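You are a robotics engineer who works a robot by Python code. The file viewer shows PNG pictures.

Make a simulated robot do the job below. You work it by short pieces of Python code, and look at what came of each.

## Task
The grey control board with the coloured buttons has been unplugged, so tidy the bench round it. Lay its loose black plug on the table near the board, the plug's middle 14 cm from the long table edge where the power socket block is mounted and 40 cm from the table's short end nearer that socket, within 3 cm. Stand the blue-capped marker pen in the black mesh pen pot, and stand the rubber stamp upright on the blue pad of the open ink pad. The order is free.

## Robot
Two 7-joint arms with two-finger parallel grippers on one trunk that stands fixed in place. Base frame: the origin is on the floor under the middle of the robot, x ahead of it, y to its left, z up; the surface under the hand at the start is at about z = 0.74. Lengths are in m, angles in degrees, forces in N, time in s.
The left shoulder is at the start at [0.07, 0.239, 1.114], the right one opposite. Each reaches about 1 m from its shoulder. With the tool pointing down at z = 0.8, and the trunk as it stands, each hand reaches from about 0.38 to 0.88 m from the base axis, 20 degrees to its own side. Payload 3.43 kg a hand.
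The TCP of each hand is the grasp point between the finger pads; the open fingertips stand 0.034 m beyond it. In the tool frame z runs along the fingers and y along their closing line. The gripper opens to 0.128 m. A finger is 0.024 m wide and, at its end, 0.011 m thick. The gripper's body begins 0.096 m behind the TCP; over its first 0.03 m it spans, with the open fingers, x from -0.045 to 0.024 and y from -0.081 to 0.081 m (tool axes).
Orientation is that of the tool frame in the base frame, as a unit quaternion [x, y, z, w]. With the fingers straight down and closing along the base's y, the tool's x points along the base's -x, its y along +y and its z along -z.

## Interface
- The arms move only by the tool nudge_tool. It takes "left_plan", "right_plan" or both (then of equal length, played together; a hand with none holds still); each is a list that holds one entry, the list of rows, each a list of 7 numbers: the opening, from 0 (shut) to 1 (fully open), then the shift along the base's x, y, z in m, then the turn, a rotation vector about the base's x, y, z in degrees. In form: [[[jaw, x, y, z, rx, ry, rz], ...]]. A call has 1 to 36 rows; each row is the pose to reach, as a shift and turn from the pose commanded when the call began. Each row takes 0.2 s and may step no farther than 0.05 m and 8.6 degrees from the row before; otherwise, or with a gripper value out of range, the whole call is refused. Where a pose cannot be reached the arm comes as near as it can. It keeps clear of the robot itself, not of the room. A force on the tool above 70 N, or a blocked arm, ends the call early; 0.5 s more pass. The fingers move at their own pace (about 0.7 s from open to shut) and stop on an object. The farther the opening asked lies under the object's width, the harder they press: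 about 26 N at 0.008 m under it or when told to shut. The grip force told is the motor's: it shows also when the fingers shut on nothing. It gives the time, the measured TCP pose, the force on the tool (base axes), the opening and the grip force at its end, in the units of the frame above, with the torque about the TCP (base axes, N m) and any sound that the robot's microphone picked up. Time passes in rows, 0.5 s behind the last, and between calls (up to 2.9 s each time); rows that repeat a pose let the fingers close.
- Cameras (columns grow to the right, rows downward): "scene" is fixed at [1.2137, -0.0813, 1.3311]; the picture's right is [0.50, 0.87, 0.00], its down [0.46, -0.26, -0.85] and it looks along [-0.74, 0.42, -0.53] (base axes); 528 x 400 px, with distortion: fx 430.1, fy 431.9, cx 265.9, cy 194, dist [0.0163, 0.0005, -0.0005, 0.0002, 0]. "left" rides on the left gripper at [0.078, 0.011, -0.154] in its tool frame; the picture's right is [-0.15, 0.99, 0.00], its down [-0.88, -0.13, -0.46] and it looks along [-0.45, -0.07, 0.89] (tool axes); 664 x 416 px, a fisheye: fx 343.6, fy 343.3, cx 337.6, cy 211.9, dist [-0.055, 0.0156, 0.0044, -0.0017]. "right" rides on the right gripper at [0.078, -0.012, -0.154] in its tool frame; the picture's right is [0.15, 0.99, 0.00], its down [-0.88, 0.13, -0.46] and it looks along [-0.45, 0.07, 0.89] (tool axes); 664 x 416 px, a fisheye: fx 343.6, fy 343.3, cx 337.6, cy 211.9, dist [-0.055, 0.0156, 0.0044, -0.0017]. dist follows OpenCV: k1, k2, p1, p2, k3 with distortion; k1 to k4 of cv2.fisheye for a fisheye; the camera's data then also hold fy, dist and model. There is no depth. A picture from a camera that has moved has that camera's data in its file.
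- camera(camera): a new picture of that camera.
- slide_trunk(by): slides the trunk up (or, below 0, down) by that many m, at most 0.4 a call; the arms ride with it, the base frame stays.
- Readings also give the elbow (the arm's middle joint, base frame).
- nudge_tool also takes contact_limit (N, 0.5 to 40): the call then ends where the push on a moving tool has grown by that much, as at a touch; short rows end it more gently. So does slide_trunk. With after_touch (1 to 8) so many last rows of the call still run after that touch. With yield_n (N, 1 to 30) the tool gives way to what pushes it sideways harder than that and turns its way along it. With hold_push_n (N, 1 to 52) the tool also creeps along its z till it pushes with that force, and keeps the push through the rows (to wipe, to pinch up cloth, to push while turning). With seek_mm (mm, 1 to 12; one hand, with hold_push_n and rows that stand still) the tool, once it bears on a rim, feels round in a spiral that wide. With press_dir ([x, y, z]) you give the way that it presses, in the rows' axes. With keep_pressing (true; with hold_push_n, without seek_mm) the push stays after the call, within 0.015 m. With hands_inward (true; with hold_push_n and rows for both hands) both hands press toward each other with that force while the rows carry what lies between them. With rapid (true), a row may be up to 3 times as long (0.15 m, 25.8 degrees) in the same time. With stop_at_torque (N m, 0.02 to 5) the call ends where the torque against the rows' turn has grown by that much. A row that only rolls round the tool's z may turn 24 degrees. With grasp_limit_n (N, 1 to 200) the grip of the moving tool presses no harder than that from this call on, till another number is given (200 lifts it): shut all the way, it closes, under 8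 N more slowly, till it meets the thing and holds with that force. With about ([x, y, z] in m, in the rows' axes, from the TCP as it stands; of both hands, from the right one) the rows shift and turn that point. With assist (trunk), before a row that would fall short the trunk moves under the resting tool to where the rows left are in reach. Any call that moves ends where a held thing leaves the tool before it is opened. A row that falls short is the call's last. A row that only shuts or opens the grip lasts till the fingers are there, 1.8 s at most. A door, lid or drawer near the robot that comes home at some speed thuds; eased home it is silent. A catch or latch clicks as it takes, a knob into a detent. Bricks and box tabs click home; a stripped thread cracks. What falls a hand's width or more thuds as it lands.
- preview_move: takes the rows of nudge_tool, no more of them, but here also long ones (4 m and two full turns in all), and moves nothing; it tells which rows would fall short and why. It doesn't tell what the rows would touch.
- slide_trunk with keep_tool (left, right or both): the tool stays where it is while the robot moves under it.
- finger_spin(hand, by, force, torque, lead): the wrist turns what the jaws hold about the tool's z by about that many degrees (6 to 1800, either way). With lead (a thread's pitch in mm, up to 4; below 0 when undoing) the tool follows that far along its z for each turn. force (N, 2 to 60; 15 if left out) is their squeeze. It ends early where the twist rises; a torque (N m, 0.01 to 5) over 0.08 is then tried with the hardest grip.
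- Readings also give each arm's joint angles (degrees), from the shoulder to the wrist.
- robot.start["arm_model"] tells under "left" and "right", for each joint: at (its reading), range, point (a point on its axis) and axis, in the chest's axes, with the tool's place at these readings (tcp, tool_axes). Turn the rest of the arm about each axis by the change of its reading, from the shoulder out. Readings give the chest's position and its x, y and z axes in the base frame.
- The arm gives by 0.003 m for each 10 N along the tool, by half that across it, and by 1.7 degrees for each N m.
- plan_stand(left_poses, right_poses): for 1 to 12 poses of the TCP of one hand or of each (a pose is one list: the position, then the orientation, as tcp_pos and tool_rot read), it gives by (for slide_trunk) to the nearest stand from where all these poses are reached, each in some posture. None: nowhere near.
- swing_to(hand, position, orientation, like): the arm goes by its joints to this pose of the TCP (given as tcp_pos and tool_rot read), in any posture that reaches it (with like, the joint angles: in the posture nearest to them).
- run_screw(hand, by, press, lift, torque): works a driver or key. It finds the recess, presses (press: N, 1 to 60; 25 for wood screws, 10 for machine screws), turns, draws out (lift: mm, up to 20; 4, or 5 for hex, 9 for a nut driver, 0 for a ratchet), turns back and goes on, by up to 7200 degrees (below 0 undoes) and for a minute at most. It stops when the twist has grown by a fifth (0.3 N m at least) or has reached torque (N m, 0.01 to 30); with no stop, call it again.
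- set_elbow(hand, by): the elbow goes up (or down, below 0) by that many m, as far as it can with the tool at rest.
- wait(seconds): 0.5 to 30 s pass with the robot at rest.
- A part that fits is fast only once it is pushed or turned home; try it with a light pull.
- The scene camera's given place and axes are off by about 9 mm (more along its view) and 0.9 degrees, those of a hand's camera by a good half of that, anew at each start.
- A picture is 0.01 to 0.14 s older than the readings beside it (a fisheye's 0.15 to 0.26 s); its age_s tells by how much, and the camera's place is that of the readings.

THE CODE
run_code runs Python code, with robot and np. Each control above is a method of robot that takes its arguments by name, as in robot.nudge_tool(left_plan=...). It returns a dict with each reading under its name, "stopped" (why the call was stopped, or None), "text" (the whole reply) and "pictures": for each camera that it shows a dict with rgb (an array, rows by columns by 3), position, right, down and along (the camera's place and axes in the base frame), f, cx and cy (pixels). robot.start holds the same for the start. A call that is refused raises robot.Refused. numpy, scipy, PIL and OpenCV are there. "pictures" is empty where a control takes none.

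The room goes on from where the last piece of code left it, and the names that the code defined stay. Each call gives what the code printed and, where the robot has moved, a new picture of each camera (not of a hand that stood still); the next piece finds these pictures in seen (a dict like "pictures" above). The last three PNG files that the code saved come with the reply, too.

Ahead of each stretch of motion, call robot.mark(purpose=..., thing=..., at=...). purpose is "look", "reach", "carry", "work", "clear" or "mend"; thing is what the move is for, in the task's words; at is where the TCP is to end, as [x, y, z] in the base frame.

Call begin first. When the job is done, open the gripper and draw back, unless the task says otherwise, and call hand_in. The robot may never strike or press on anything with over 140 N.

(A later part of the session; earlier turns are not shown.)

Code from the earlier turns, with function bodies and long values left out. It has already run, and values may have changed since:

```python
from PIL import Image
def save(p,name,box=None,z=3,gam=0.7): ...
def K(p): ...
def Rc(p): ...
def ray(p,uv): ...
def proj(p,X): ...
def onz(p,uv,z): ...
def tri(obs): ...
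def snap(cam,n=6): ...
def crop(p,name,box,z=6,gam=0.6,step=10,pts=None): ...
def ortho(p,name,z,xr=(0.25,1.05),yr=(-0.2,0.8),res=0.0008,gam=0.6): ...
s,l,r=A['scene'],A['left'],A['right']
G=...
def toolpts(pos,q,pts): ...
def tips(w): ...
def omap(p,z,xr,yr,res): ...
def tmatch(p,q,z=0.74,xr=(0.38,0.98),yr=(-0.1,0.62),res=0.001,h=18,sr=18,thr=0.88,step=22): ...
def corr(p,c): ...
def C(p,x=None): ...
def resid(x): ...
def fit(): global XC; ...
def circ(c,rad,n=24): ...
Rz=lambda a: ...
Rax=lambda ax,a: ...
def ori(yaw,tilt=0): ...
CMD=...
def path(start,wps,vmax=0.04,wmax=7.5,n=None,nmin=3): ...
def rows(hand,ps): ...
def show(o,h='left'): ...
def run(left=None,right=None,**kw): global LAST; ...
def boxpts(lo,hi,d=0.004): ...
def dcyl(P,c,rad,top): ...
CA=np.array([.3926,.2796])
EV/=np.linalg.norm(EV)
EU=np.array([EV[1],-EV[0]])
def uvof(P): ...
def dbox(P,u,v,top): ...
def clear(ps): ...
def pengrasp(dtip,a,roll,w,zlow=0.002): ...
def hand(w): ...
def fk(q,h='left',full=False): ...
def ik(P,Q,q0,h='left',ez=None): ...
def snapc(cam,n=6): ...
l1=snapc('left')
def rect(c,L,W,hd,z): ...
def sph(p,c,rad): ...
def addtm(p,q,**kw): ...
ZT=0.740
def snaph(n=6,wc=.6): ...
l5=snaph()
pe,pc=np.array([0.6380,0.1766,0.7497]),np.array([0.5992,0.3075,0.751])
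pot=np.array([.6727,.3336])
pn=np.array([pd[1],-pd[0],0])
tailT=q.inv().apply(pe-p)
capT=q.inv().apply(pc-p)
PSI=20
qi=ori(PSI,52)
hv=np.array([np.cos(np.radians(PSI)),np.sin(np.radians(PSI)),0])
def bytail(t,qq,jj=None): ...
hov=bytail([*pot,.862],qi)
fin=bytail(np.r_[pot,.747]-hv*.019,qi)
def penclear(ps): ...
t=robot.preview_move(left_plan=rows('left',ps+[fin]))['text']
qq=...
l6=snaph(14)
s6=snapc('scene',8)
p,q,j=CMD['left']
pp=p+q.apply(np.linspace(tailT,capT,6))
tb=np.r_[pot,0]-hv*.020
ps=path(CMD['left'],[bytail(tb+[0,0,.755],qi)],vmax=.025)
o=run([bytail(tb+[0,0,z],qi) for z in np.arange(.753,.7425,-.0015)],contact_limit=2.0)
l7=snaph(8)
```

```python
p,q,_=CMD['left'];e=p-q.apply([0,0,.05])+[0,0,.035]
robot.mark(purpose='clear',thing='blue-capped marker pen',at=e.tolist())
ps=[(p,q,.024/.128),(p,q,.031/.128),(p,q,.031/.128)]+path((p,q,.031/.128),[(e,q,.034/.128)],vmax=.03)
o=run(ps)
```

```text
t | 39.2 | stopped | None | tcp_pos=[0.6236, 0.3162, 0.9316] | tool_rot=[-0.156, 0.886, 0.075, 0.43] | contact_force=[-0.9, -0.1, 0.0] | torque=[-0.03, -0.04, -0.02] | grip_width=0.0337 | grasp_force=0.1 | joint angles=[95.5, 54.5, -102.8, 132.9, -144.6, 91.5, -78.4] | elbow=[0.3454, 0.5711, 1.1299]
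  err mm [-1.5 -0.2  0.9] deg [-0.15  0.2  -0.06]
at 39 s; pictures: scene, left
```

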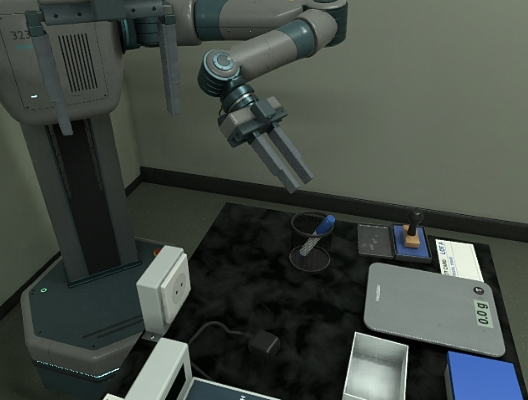

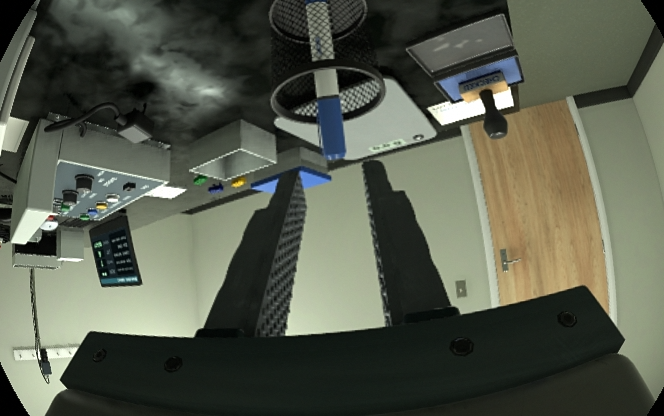

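```python
G['p_cable_-y']+=[(l6,(94.5,71.5)),(l7,(87.5,175))]
G['p_cable_+y']+=[(l6,(112.3,61)),(l7,(105,168))]
G['p_far_+y']+=[(l6,(130.5,77)),(l7,(126,179.5))]
G['p_far_-y']+=[(l6,(113,86)),(l7,(109.5,186))]
G['relief']+=[(l6,(96,53)),(l7,(85.5,160))]
G['pin+']=[(l6,(126.3,44.5)),(l7,(117.5,139.5)),(l,(242.7,323))]
G['pin-']=[(l7,(106.5,144)),(s,(262,363))]
G['anchor']=[(l6,(61,83)),(l7,(53.5,173)),(r,(328.5,222.5))]
GX={}
for k,ob in G.items():
    X,e=tri([(C(p),uv) for p,uv in ob]);GX[k]=X; print(k,X.round(4),np.abs(e).max())
tr={0:(r,[(328.5,222.5),(333,218),(336,213),(335,206),(330,199),(325.5,194),(324.5,190),(328,186.5),(340,185),(356,183.3),(368,185),(378,189),(382.5,194),(383.3,200.5)]),
1:(l6,[(61,83),(64,77),(64,70),(59,66),(50,64.7),(40,66),(30,68),(23.5,68),(30,63.5),(45,57),(60,50),(75,43),(86,40),(93,42),(96.5,48),(96,53)]),
2:(l7,[(53.5,173),(56,166),(53,160),(45,158),(30,162),(17,169),(10,174),(17,176),(30,173),(42,166),(52,159),(64,150),(74,146.5),(81,150),(85,156),(85.5,160)])}
def dens(a,n=300):
    a=np.array(a,float);t=np.r_[0,np.cumsum(np.linalg.norm(np.diff(a,axis=0),axis=1))];u=np.linspace(0,t[-1],n);return np.c_[np.interp(u,t,a[:,0]),np.interp(u,t,a[:,1])]
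cab=[]
for uv in tr[0][1]:
    zs=np.arange(.742,.83,.001);Xs=np.array([onz(C(r),uv,z)[0] for z in zs]);e=0
    for k in(1,2):
        e=e+np.linalg.norm(proj(C(tr[k][0]),Xs)[:,None]-dens(tr[k][1])[None],axis=2).min(1)**2
    cab.append(Xs[e.argmin()]);print(cab[-1].round(3),uvof(cab[-1]).round(3),e.min().round(1))
cab=np.array(cab);print('len',np.linalg.norm(np.diff(cab,axis=0),axis=1).sum())
ZT=.7405
le=np.r_[onz(C(s),[(226,202),(202,240),(188.5,260),(118.5,367)],ZT),onz(C(r),[(490,0),(380,65),(290,131)],ZT)]
print(uvof(le).round(4))
print('short',uvof(np.r_[onz(C(l1),[(379,5),(382.5,100),(383,290)],ZT),onz(C(r),[(516,0),(547,62),(568,110)],ZT)]).round(4))
ortho(C(l5),'a.png',ZT,xr=(.35,.9),yr=(0,.5),res=.0006)
ortho(C(r),'b.png',ZT,xr=(.55,.95),yr=(-.15,.25),res=.0004)
```

```text
p_cable_-y [0.8211 0.1193 0.7792] 2.4
p_cable_+y [0.807  0.1484 0.779 ] 2.2
p_far_+y [0.8358 0.1626 0.7836] 2.7
p_far_-y [0.851  0.1353 0.7833] 2.2
relief [0.7983 0.1266 0.772 ] 3.3
cabletop [0.7667 0.0782 0.7928] 2.8
cablebend [0.7786 0.1097 0.7724] 3.2
boardpanelcorner [0.8427 0.0187 0.7975] 0.1
boardtopcorner [0.8415 0.0178 0.8648] 0.2
pin+ [0.8256 0.1524 0.7413] 1.8
pin- [0.8352 0.1338 0.7394] 0.4
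anchor [0.863  0.0443 0.7549] 0.9
[0.867 0.044 0.744] [[0.503 0.167]] 0.7
[0.856 0.05  0.746] [[0.49  0.163]] 1.2
[0.845 0.054 0.747] [[0.48  0.158]] 0.2
[0.83 0.05 0.75] [[0.472 0.145]] 2.6
[0.814 0.039 0.759] [[0.468 0.126]] 2.9
[0.801 0.03  0.769] [[0.466 0.111]] 0.9
[0.792 0.028 0.775] [[0.461 0.102]] 3.2
[0.783 0.032 0.78 ] [[0.451 0.099]] 16.9
[0.775 0.05  0.787] [[0.433 0.106]] 2.8
[0.766 0.074 0.791] [[0.41  0.117]] 3.1
[0.769 0.094 0.784] [[0.398 0.133]] 2.4
[0.781 0.115 0.766] [[0.392 0.156]] 2.9
[0.79  0.124 0.763] [[0.391 0.169]] 0.2
[0.8   0.128 0.766] [[0.396 0.179]] 2.8
len 0.2255682970115921
[[ 3.300e-03  4.000e-04]
 [ 1.578e-01  3.000e-04]
 [ 2.256e-01 -1.500e-03]
 [ 4.835e-01 -4.700e-03]
 [ 4.510e-02 -2.800e-03]
 [ 2.721e-01 -5.600e-03]
 [ 4.520e-01 -3.900e-03]]
short [[ 0.0013  0.1675]
 [ 0.0025  0.263 ]
 [ 0.0031  0.4959]
 [-0.0025  0.0187]
 [ 0.0005  0.1432]
 [-0.0018  0.2479]]
at 39 s; pictures: a.png, b.png
```

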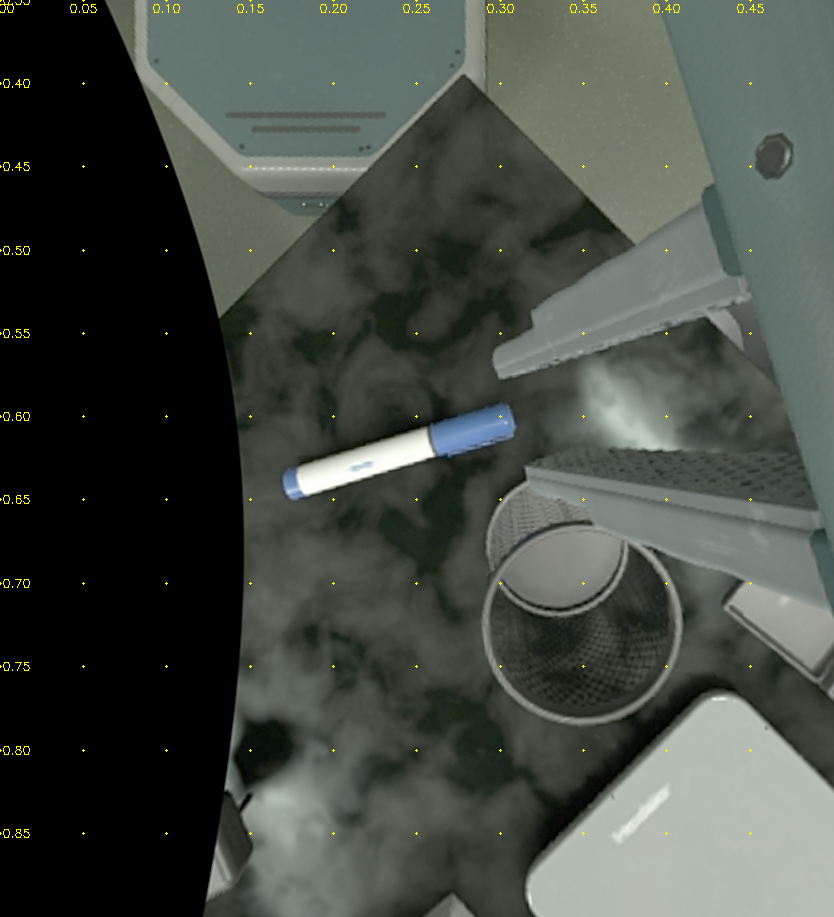

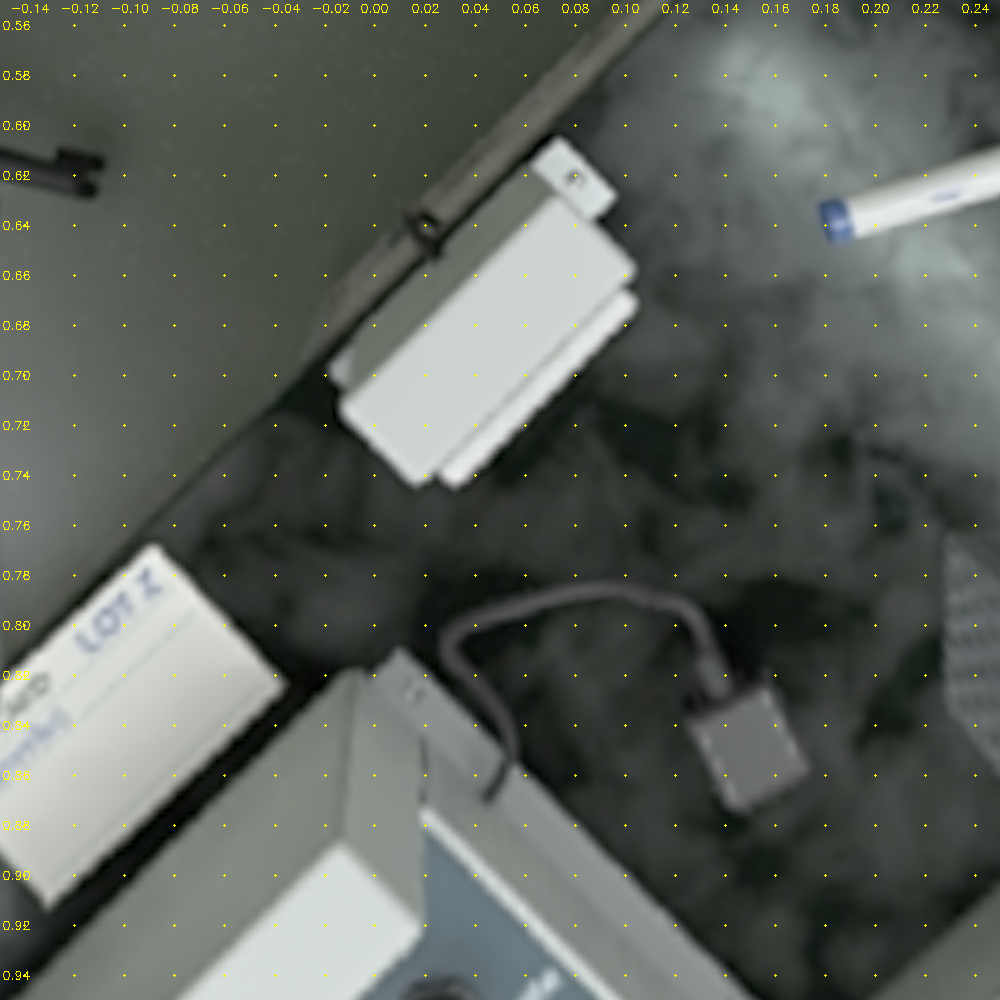

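```python
GOAL=CA+.402*EU+.1365*EV;print(GOAL)
plug=np.array([.8285,.1412,.770]);qp=ori(26,8);zp=qp.apply([0,0,1])
gp=(plug-zp*.021,qp,.056/.128);prep=(gp[0]-zp*.075,qp,.058/.128)
p,q,j=CMD['left']
ps=path(CMD['left'],[(np.array([.68,.25,.945]),ori(22,36),.33),(prep[0]-zp*.05+[-.005,.01,0],ori(26,10),.45),prep],vmax=.035)
park=(np.array([.51,-.08,1.13]),CMD['right'][1],1.)
rs=path(CMD['right'],[park]);rs+=[rs[-1]]*(len(ps)-len(rs))
print(len(ps),clear(ps),'pen',min(dcyl(a+b_.apply(hand(c_*.128)),(.71,.347),.015,.875) for a,b_,c_ in ps))
gg=(np.r_[GOAL,.770]-ori(52,8).apply([0,0,.021]),ori(52,8),.4)
qq=np.array(o['left_joint angles']);dm=[]
for x,y in zip(ps+[gp,gg],rs+[park,park]):
    qq,e=ik(x[0],x[1],qq);J=fk(qq,full=True)[2];L=np.r_[np.linspace(J[3],J[5],12),np.linspace(J[5],x[0],10)]
    Hh=y[0]+y[1].apply(hand(.128)[::9]);dm.append(np.linalg.norm(L[:,None]-Hh[None],axis=2).min().round(3))
print(dm,qq.round(0))
t=robot.preview_move(left_plan=rows('left',ps+[gp,gg]),right_plan=rows('right',rs+[park,park]))['text'];print(t)
if 'every row' in t and min(dm)>.13:
    robot.mark(purpose='reach',thing='loose black plug',at=gp[0].tolist())
    o=run(ps,rs)
```

```text
[0.77421582 0.09357416]
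11 {'table': 0.0892, 'pot': 0.0653, 'socket': 0.1291, 'board': 0.0688, 'panel': 0.0552, 'stamp_on_pad': 0.2198} pen 0.052766404399834294
[np.float64(0.215), np.float64(0.192), np.float64(0.164), np.float64(0.154), np.float64(0.169), np.float64(0.196), np.float64(0.218), np.float64(0.237), np.float64(0.248), np.float64(0.245), np.float64(0.243), np.float64(0.243), np.float64(0.209)] [  83.   10.  -92.   55. -102.   85.  -82.]
every row is in reach
t | 42.9 | stopped | None | tcp_pos=[0.8162, 0.1343, 0.8649] | tool_rot=[-0.226, 0.972, 0.017, 0.068] | contact_force=[-0.3, -0.3, -0.1] | torque=[-0.03, -0.02, 0.0] | grip_width=0.0575 | grasp_force=0.0 | joint angles=[90.0, 12.4, -91.4, 49.9, -96.5, 85.3, -116.0] | elbow=[0.4965, 0.2977, 1.107]
  err mm [-0.3 -1.  -0.2] deg [0.13 0.03 0.19]
t | 42.9 | stopped | None | tcp_pos=[0.5107, -0.0798, 1.1324] | tool_rot=[0.001, 1.0, -0.001, -0.001] | contact_force=[-0.6, -0.2, -0.7] | torque=[-0.03, -0.02, 0.01] | grip_width=0.1281 | grasp_force=0.1 | joint angles=[116.4, 26.0, -83.7, 103.1, -62.5, 101.3, -98.8] | elbow=[0.4233, -0.4, 1.2916]
  err mm [0.7 0.2 2.4] deg [0. 0. 0.]
at 43 s; pictures: scene, right, left
```

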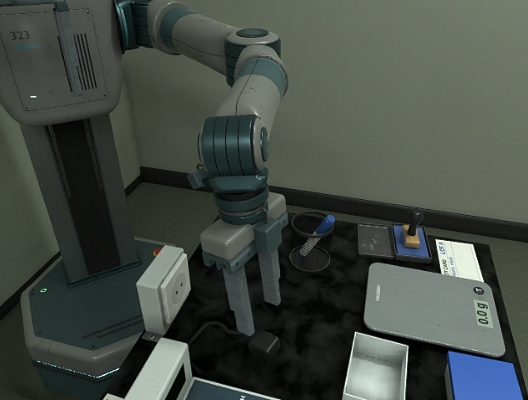

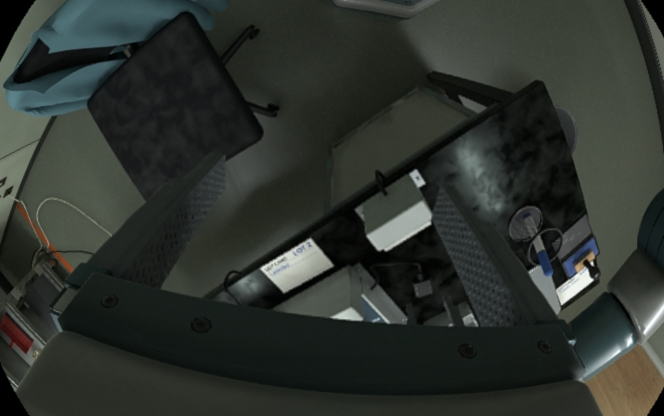

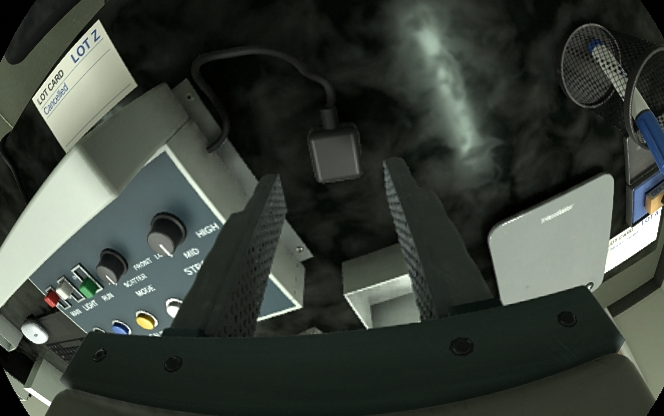

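```python
l8=snaph(8)
def plugpts(c,q): return np.array(c)+q.apply([[a*.018,b*.018,z] for a in(-1,1) for b in(-1,1) for z in(-.011,.011)]+[[0,.0095,.03],[0,-.0095,.03],[.032,0,-.004]])
crop(C(l8),'a.png',(170,30,420,220),z=5,gam=.5,pts=np.r_[plugpts(plug,qp),[[*GOAL,.77]]],step=20)
cs=np.r_[onz(C(l8),[(309,134),(359,128.5)],.777),onz(C(l8),[(315.5,184),(362,178)],.782)];print(cs,cs.mean(0))
```

```text
[[0.81857491 0.12052703 0.777     ]
 [0.80438407 0.15212977 0.777     ]
 [0.85316431 0.13540824 0.782     ]
 [0.83834886 0.16610644 0.782     ]] [0.82861804 0.14354287 0.7795    ]
at 43 s; pictures: a.png
```

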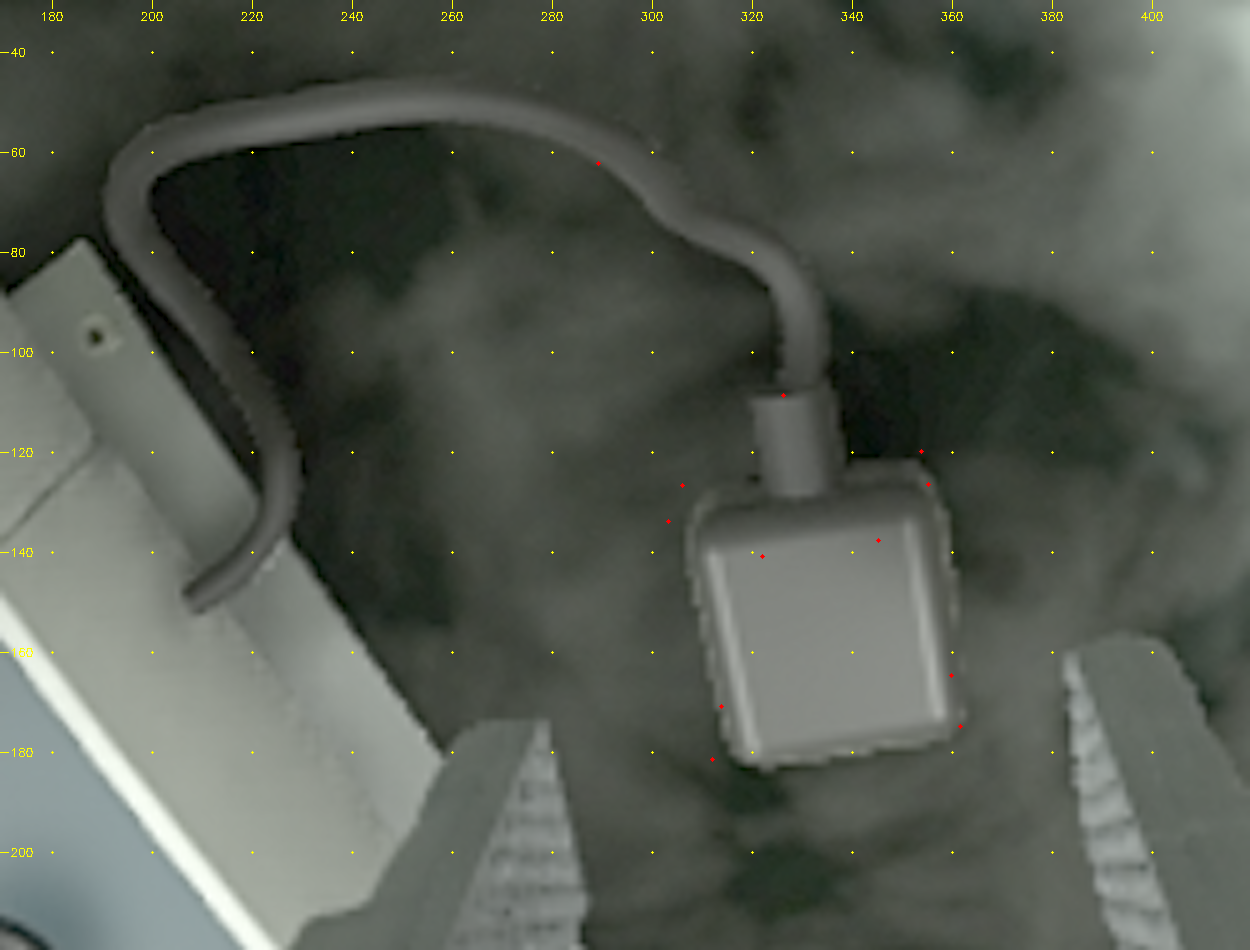

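```python
plug=np.array([.8292,.1433,.770]);qp=ori(25,8);zp=qp.apply([0,0,1])
gp=(plug-zp*.020,qp,.052/.128)
robot.mark(purpose='reach',thing='loose black plug',at=gp[0].tolist())
ps=path(CMD['left'],[gp],vmax=.025)+[(gp[0],qp,w/.128) for w in(.046,.040,.02)]
o=run(ps,grasp_limit_n=15)
```

```text
t | 45.9 | stopped | None | tcp_pos=[0.8254, 0.1429, 0.7895] | tool_rot=[-0.215, 0.974, 0.016, 0.068] | contact_force=[-0.5, 0.1, 0.3] | torque=[-0.03, 0.03, 0.0] | grip_width=0.0356 | grasp_force=15.0 | joint angles=[84.4, 10.7, -92.6, 44.0, -98.3, 79.2, -120.4] | elbow=[0.492, 0.2864, 1.066]
  err mm [-1.3  0.8 -0.3] deg [ 0.11  0.04 -0.1 ]
at 46 s; pictures: scene, left
```

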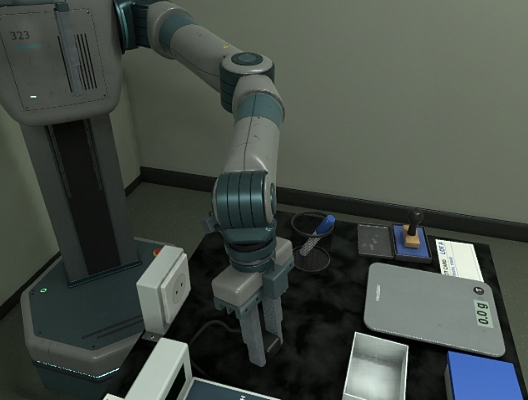

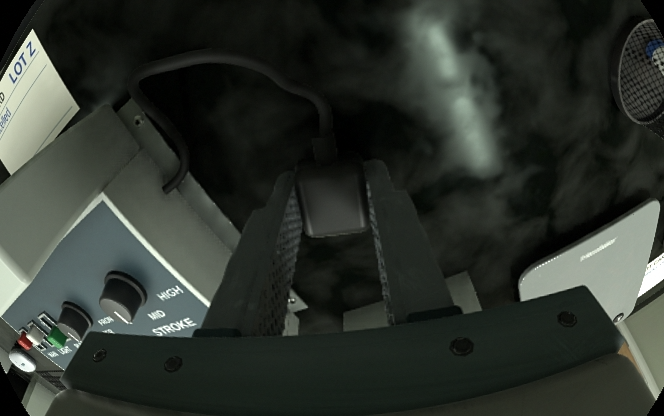

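```python
p,q,j=CMD['left']
def byplug(c,qq): return (np.array(c)-qq.apply([0,0,.020]),qq,j)
qg=ori(50,8);fin=byplug([*GOAL,.770],qg)
ps=path(CMD['left'],[byplug(plug+[-.004,0,.028],ori(26,8)),byplug([GOAL[0]+.002,GOAL[1]+.008,.80],ori(49,8)),byplug([*GOAL,.779],qg)],vmax=.018,wmax=5)
print(len(ps),clear(ps+[(fin[0],qg,.45)]))
robot.mark(purpose='carry',thing='loose black plug',at=fin[0].tolist())
o=run(ps)
l9=snaph(8);s9=snapc('scene',10);r9=snapc('right',10)
crop(C(l9),'a.png',(60,0,420,260),z=3,gam=.45,step=20)
crop(C(s9),'b.png',(150,260,280,390),z=7,gam=.45,pts=plugpts([*GOAL,.779],qg))
crop(C(r9),'c.png',(330,220,450,320),z=7,gam=.45)
```

```text
9 {'table': 0.014, 'pot': 0.1274, 'socket': 0.055, 'board': 0.0216, 'panel': 0.0523, 'stamp_on_pad': 0.3237}
t | 48.2 | stopped | None | tcp_pos=[0.7726, 0.09, 0.7981] | tool_rot=[-0.421, 0.905, 0.031, 0.063] | contact_force=[0.7, 0.4, -0.4] | torque=[0.04, 0.02, 0.01] | grip_width=0.0356 | grasp_force=15.5 | joint angles=[85.4, 11.0, -93.5, 58.0, -99.7, 84.9, -82.0] | elbow=[0.4963, 0.2916, 1.0711]
  err mm [ 0.2 -1.4 -0.7] deg [ 0.15  0.1  -0.09]
at 48 s; pictures: scene, left, a.png, b.png, c.png
```

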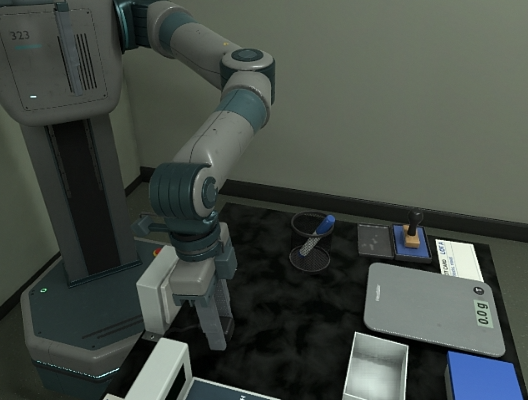

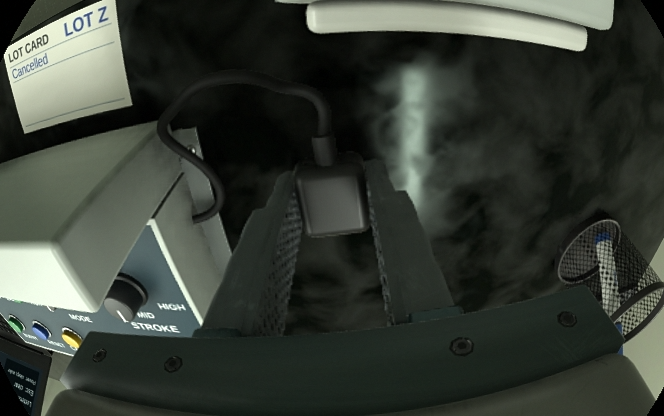

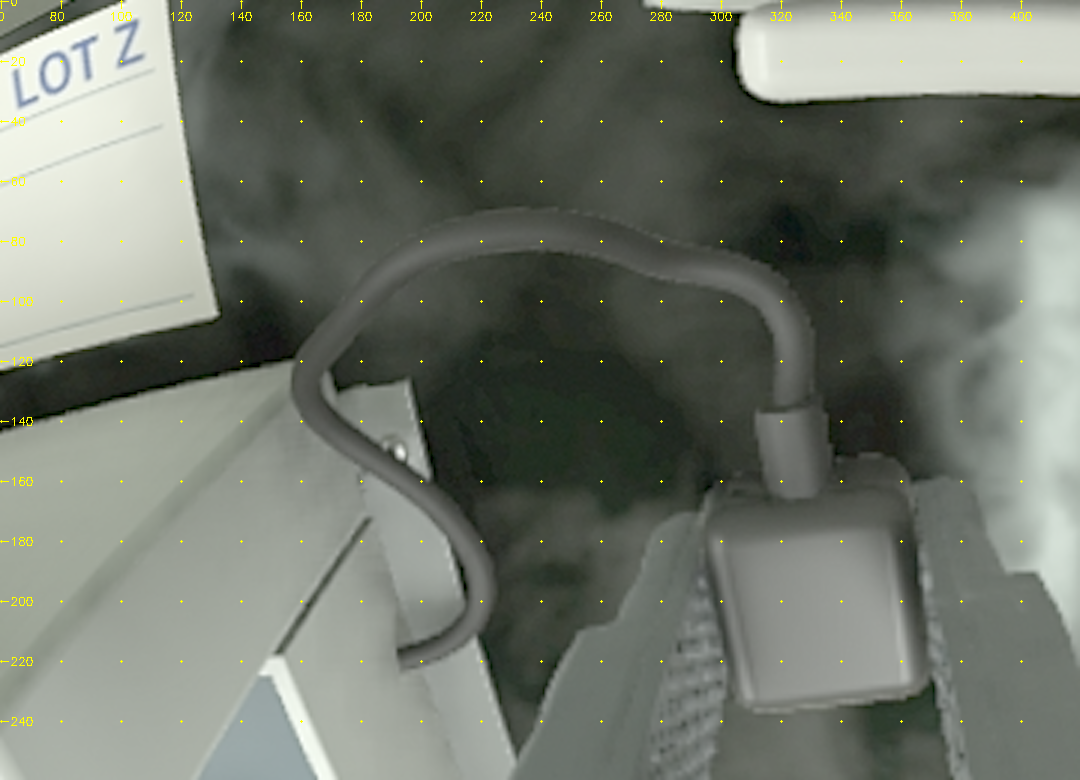

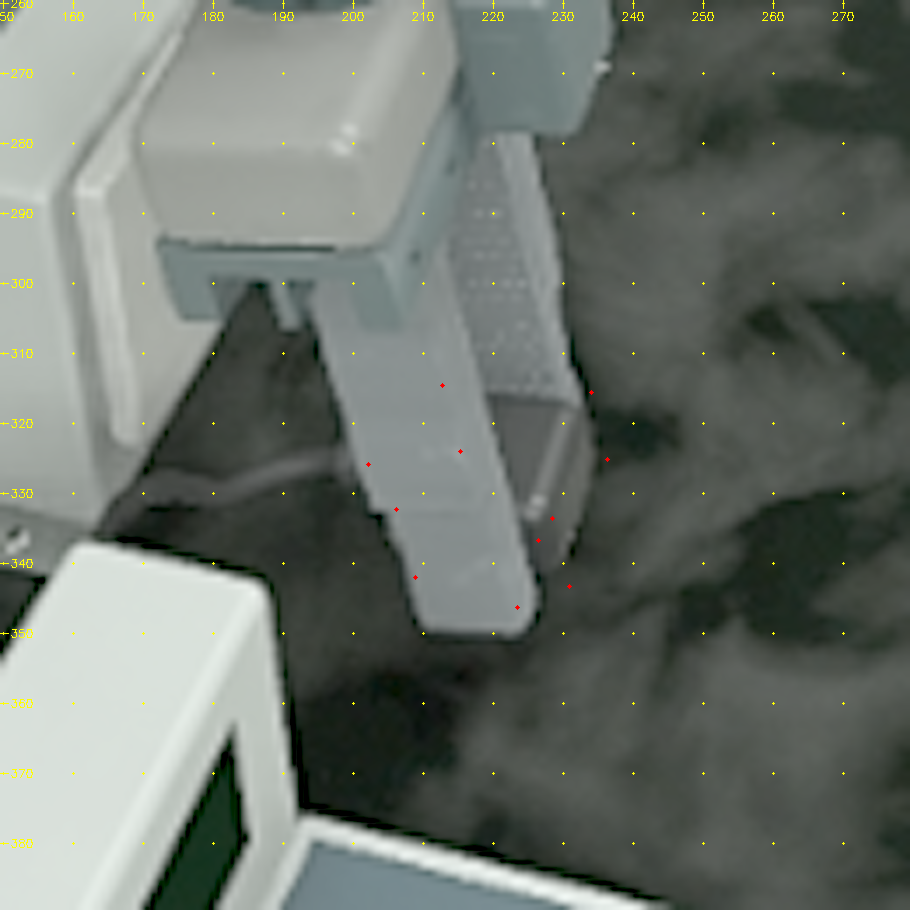

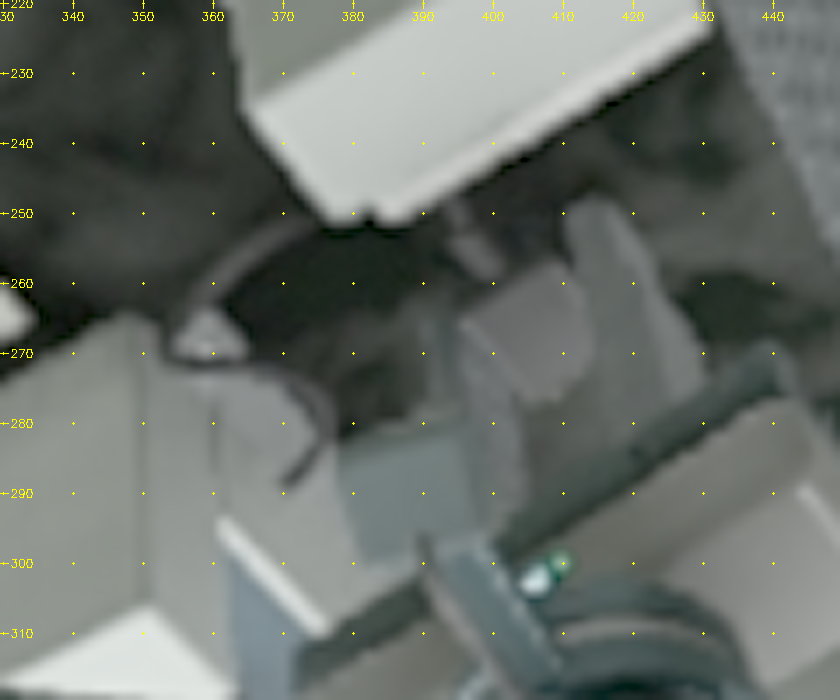

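```python
G2=GOAL+[.001,.0015]
o=run([byplug([*G2,z],qg) for z in np.arange(.777,.7645,-.0015)],contact_limit=2.0)
if o['stopped']:
    p,q,_=CMD['left']
    robot.mark(purpose='clear',thing='loose black plug',at=(p-q.apply([0,0,.14])).tolist())
    o=run([(p,q,w/.128) for w in(.036,.040,.044,.050,.058)])
    l10=snaph(8);s10=snapc('scene',10)
    crop(C(l10),'a.png',(60,0,420,260),z=3,gam=.45,step=20,pts=plugpts([*GOAL,.77],qg))
    crop(C(s10),'b.png',(150,260,280,390),z=7,gam=.45,pts=plugpts([*GOAL,.77],qg))
```

```text
t | 50.3 | stopped | stopped in row 8 (left hand): the force on the tool changed by as much as was asked; the commanded pose now lies on the row's line, as far along as the tool got | tcp_pos=[0.772, 0.0925, 0.7884] | tool_rot=[-0.421, 0.904, 0.031, 0.063] | contact_force=[-0.6, 0.7, 0.6] | torque=[0.03, 0.0, 0.02] | grip_width=0.0356 | grasp_force=15.1 | joint angles=[84.7, 11.0, -93.8, 57.8, -100.1, 84.2, -82.1] | elbow=[0.4945, 0.2925, 1.0674]
  err mm [-1.4 -0.4  3.6] deg [ 0.15  0.1  -0.04]
t | 51.9 | stopped | None | tcp_pos=[0.7724, 0.0922, 0.7889] | tool_rot=[-0.42, 0.905, 0.029, 0.065] | contact_force=[0.0, 0.4, 0.2] | torque=[0.0, -0.01, 0.02] | grip_width=0.0576 | grasp_force=0.1 | joint angles=[84.7, 11.1, -93.8, 58.1, -100.2, 84.0, -82.0] | elbow=[0.4954, 0.2907, 1.0683]
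  err mm [ 0.4 -0.3  0.5] deg [-0.11 -0.29 -0.17]
at 52 s; pictures: scene, left, a.png, b.png
```

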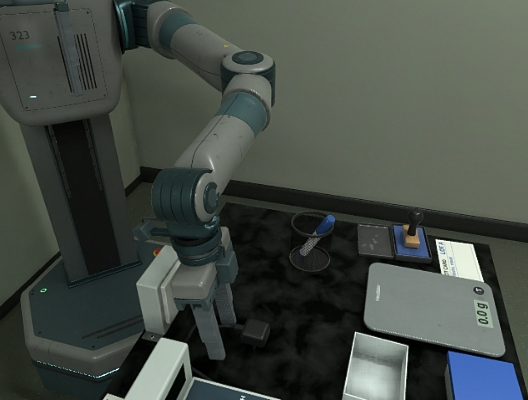

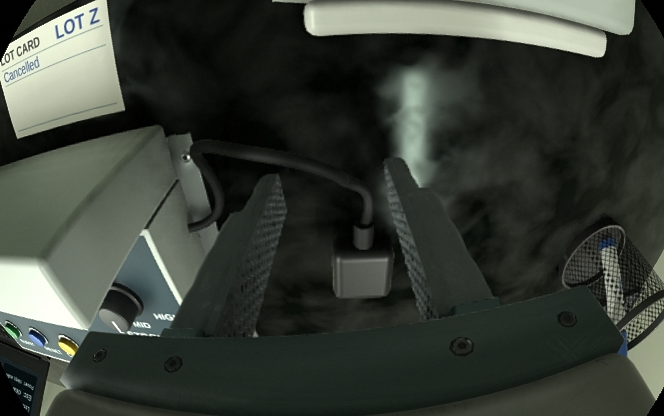

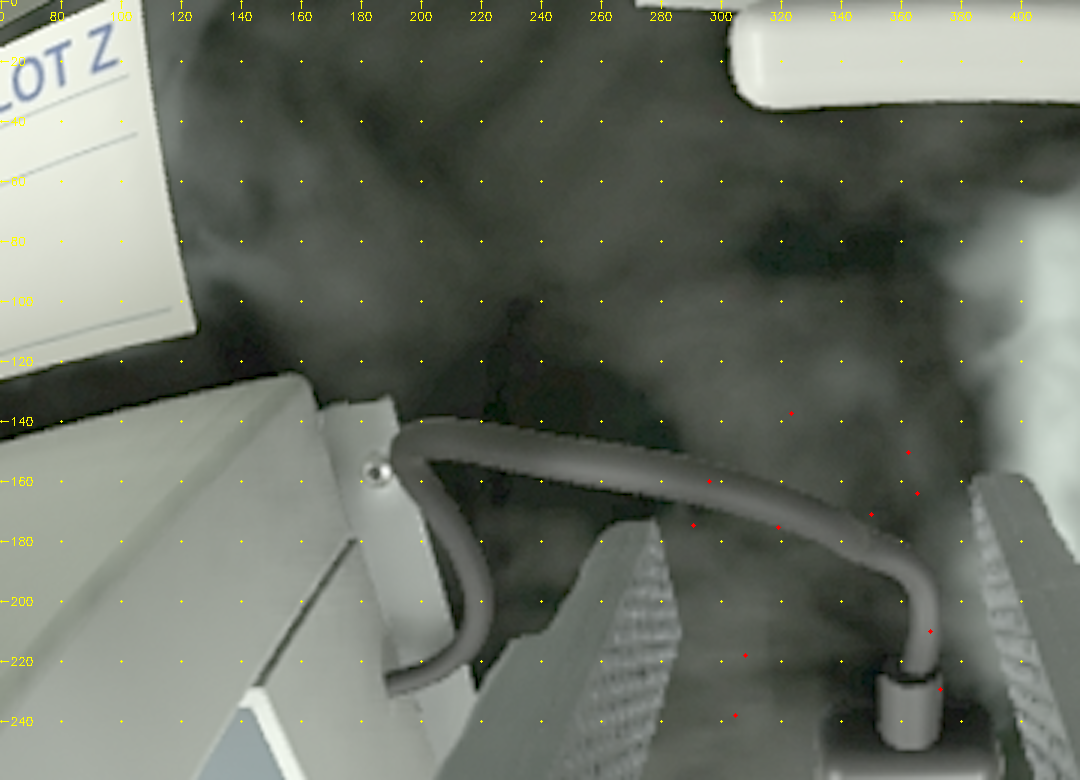

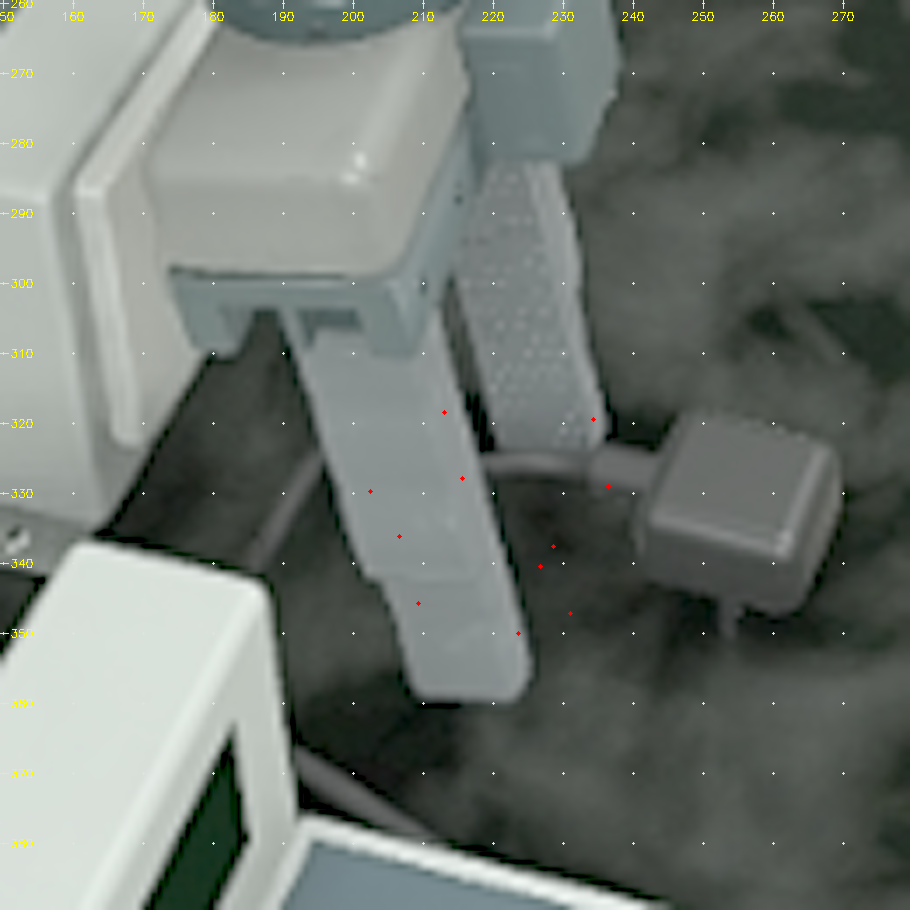

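```python
l10=snaph(16);s10=snapc('scene',16);r10=snapc('right',24)
crop(C(l10),'a.png',(150,110,420,320),z=5,gam=.45,step=10)
crop(C(s10),'b.png',(160,300,290,390),z=9,gam=.45)
crop(C(r10),'c.png',(340,235,450,315),z=10,gam=.45)
print(o['text'])
```

```text
time_s: 51.9
left_tcp_pos: [0.7724, 0.0922, 0.7889]
left_tool_rot: [-0.42, 0.905, 0.029, 0.065]
left_contact_force: [0.0, 0.4, 0.2]
left_mean force: [-0.08, 0.1, -0.06]
left_torque: [0.0, -0.01, 0.02]
left_grip_width: 0.0576
left_grasp_force: 0.1
left_joint angles: [84.7, 11.1, -93.8, 58.1, -100.2, 84.0, -82.0]
left_elbow: [0.4954, 0.2907, 1.0683]
right_tcp_pos: [0.51, -0.0793, 1.1326]
right_tool_rot: [0.001, 1.0, -0.001, -0.001]
right_contact_force: [-0.1, 0.5, 0.5]
right_mean force: [-0.06, -0.2, 0.04]
right_torque: [-0.03, -0.02, -0.01]
right_grip_width: 0.1281
right_grasp_force: 0.1
right_joint angles: [116.4, 25.9, -83.7, 103.1, -62.5, 101.2, -98.8]
right_elbow: [0.4233, -0.4, 1.2916]
left joints allow a turn about the tool's z of: [90.0, -260.0]
trunk travel left (down, up): [-0.59, 0.35]
chest position: [0.005, -0.001, 1.1091]
chest axes: [[1.0, 0.0, -0.0048], [0.0, 1.0, 0.0003], [0.0048, -0.0003, 1.0]]
at 52 s; pictures: a.png, b.png, c.png
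```

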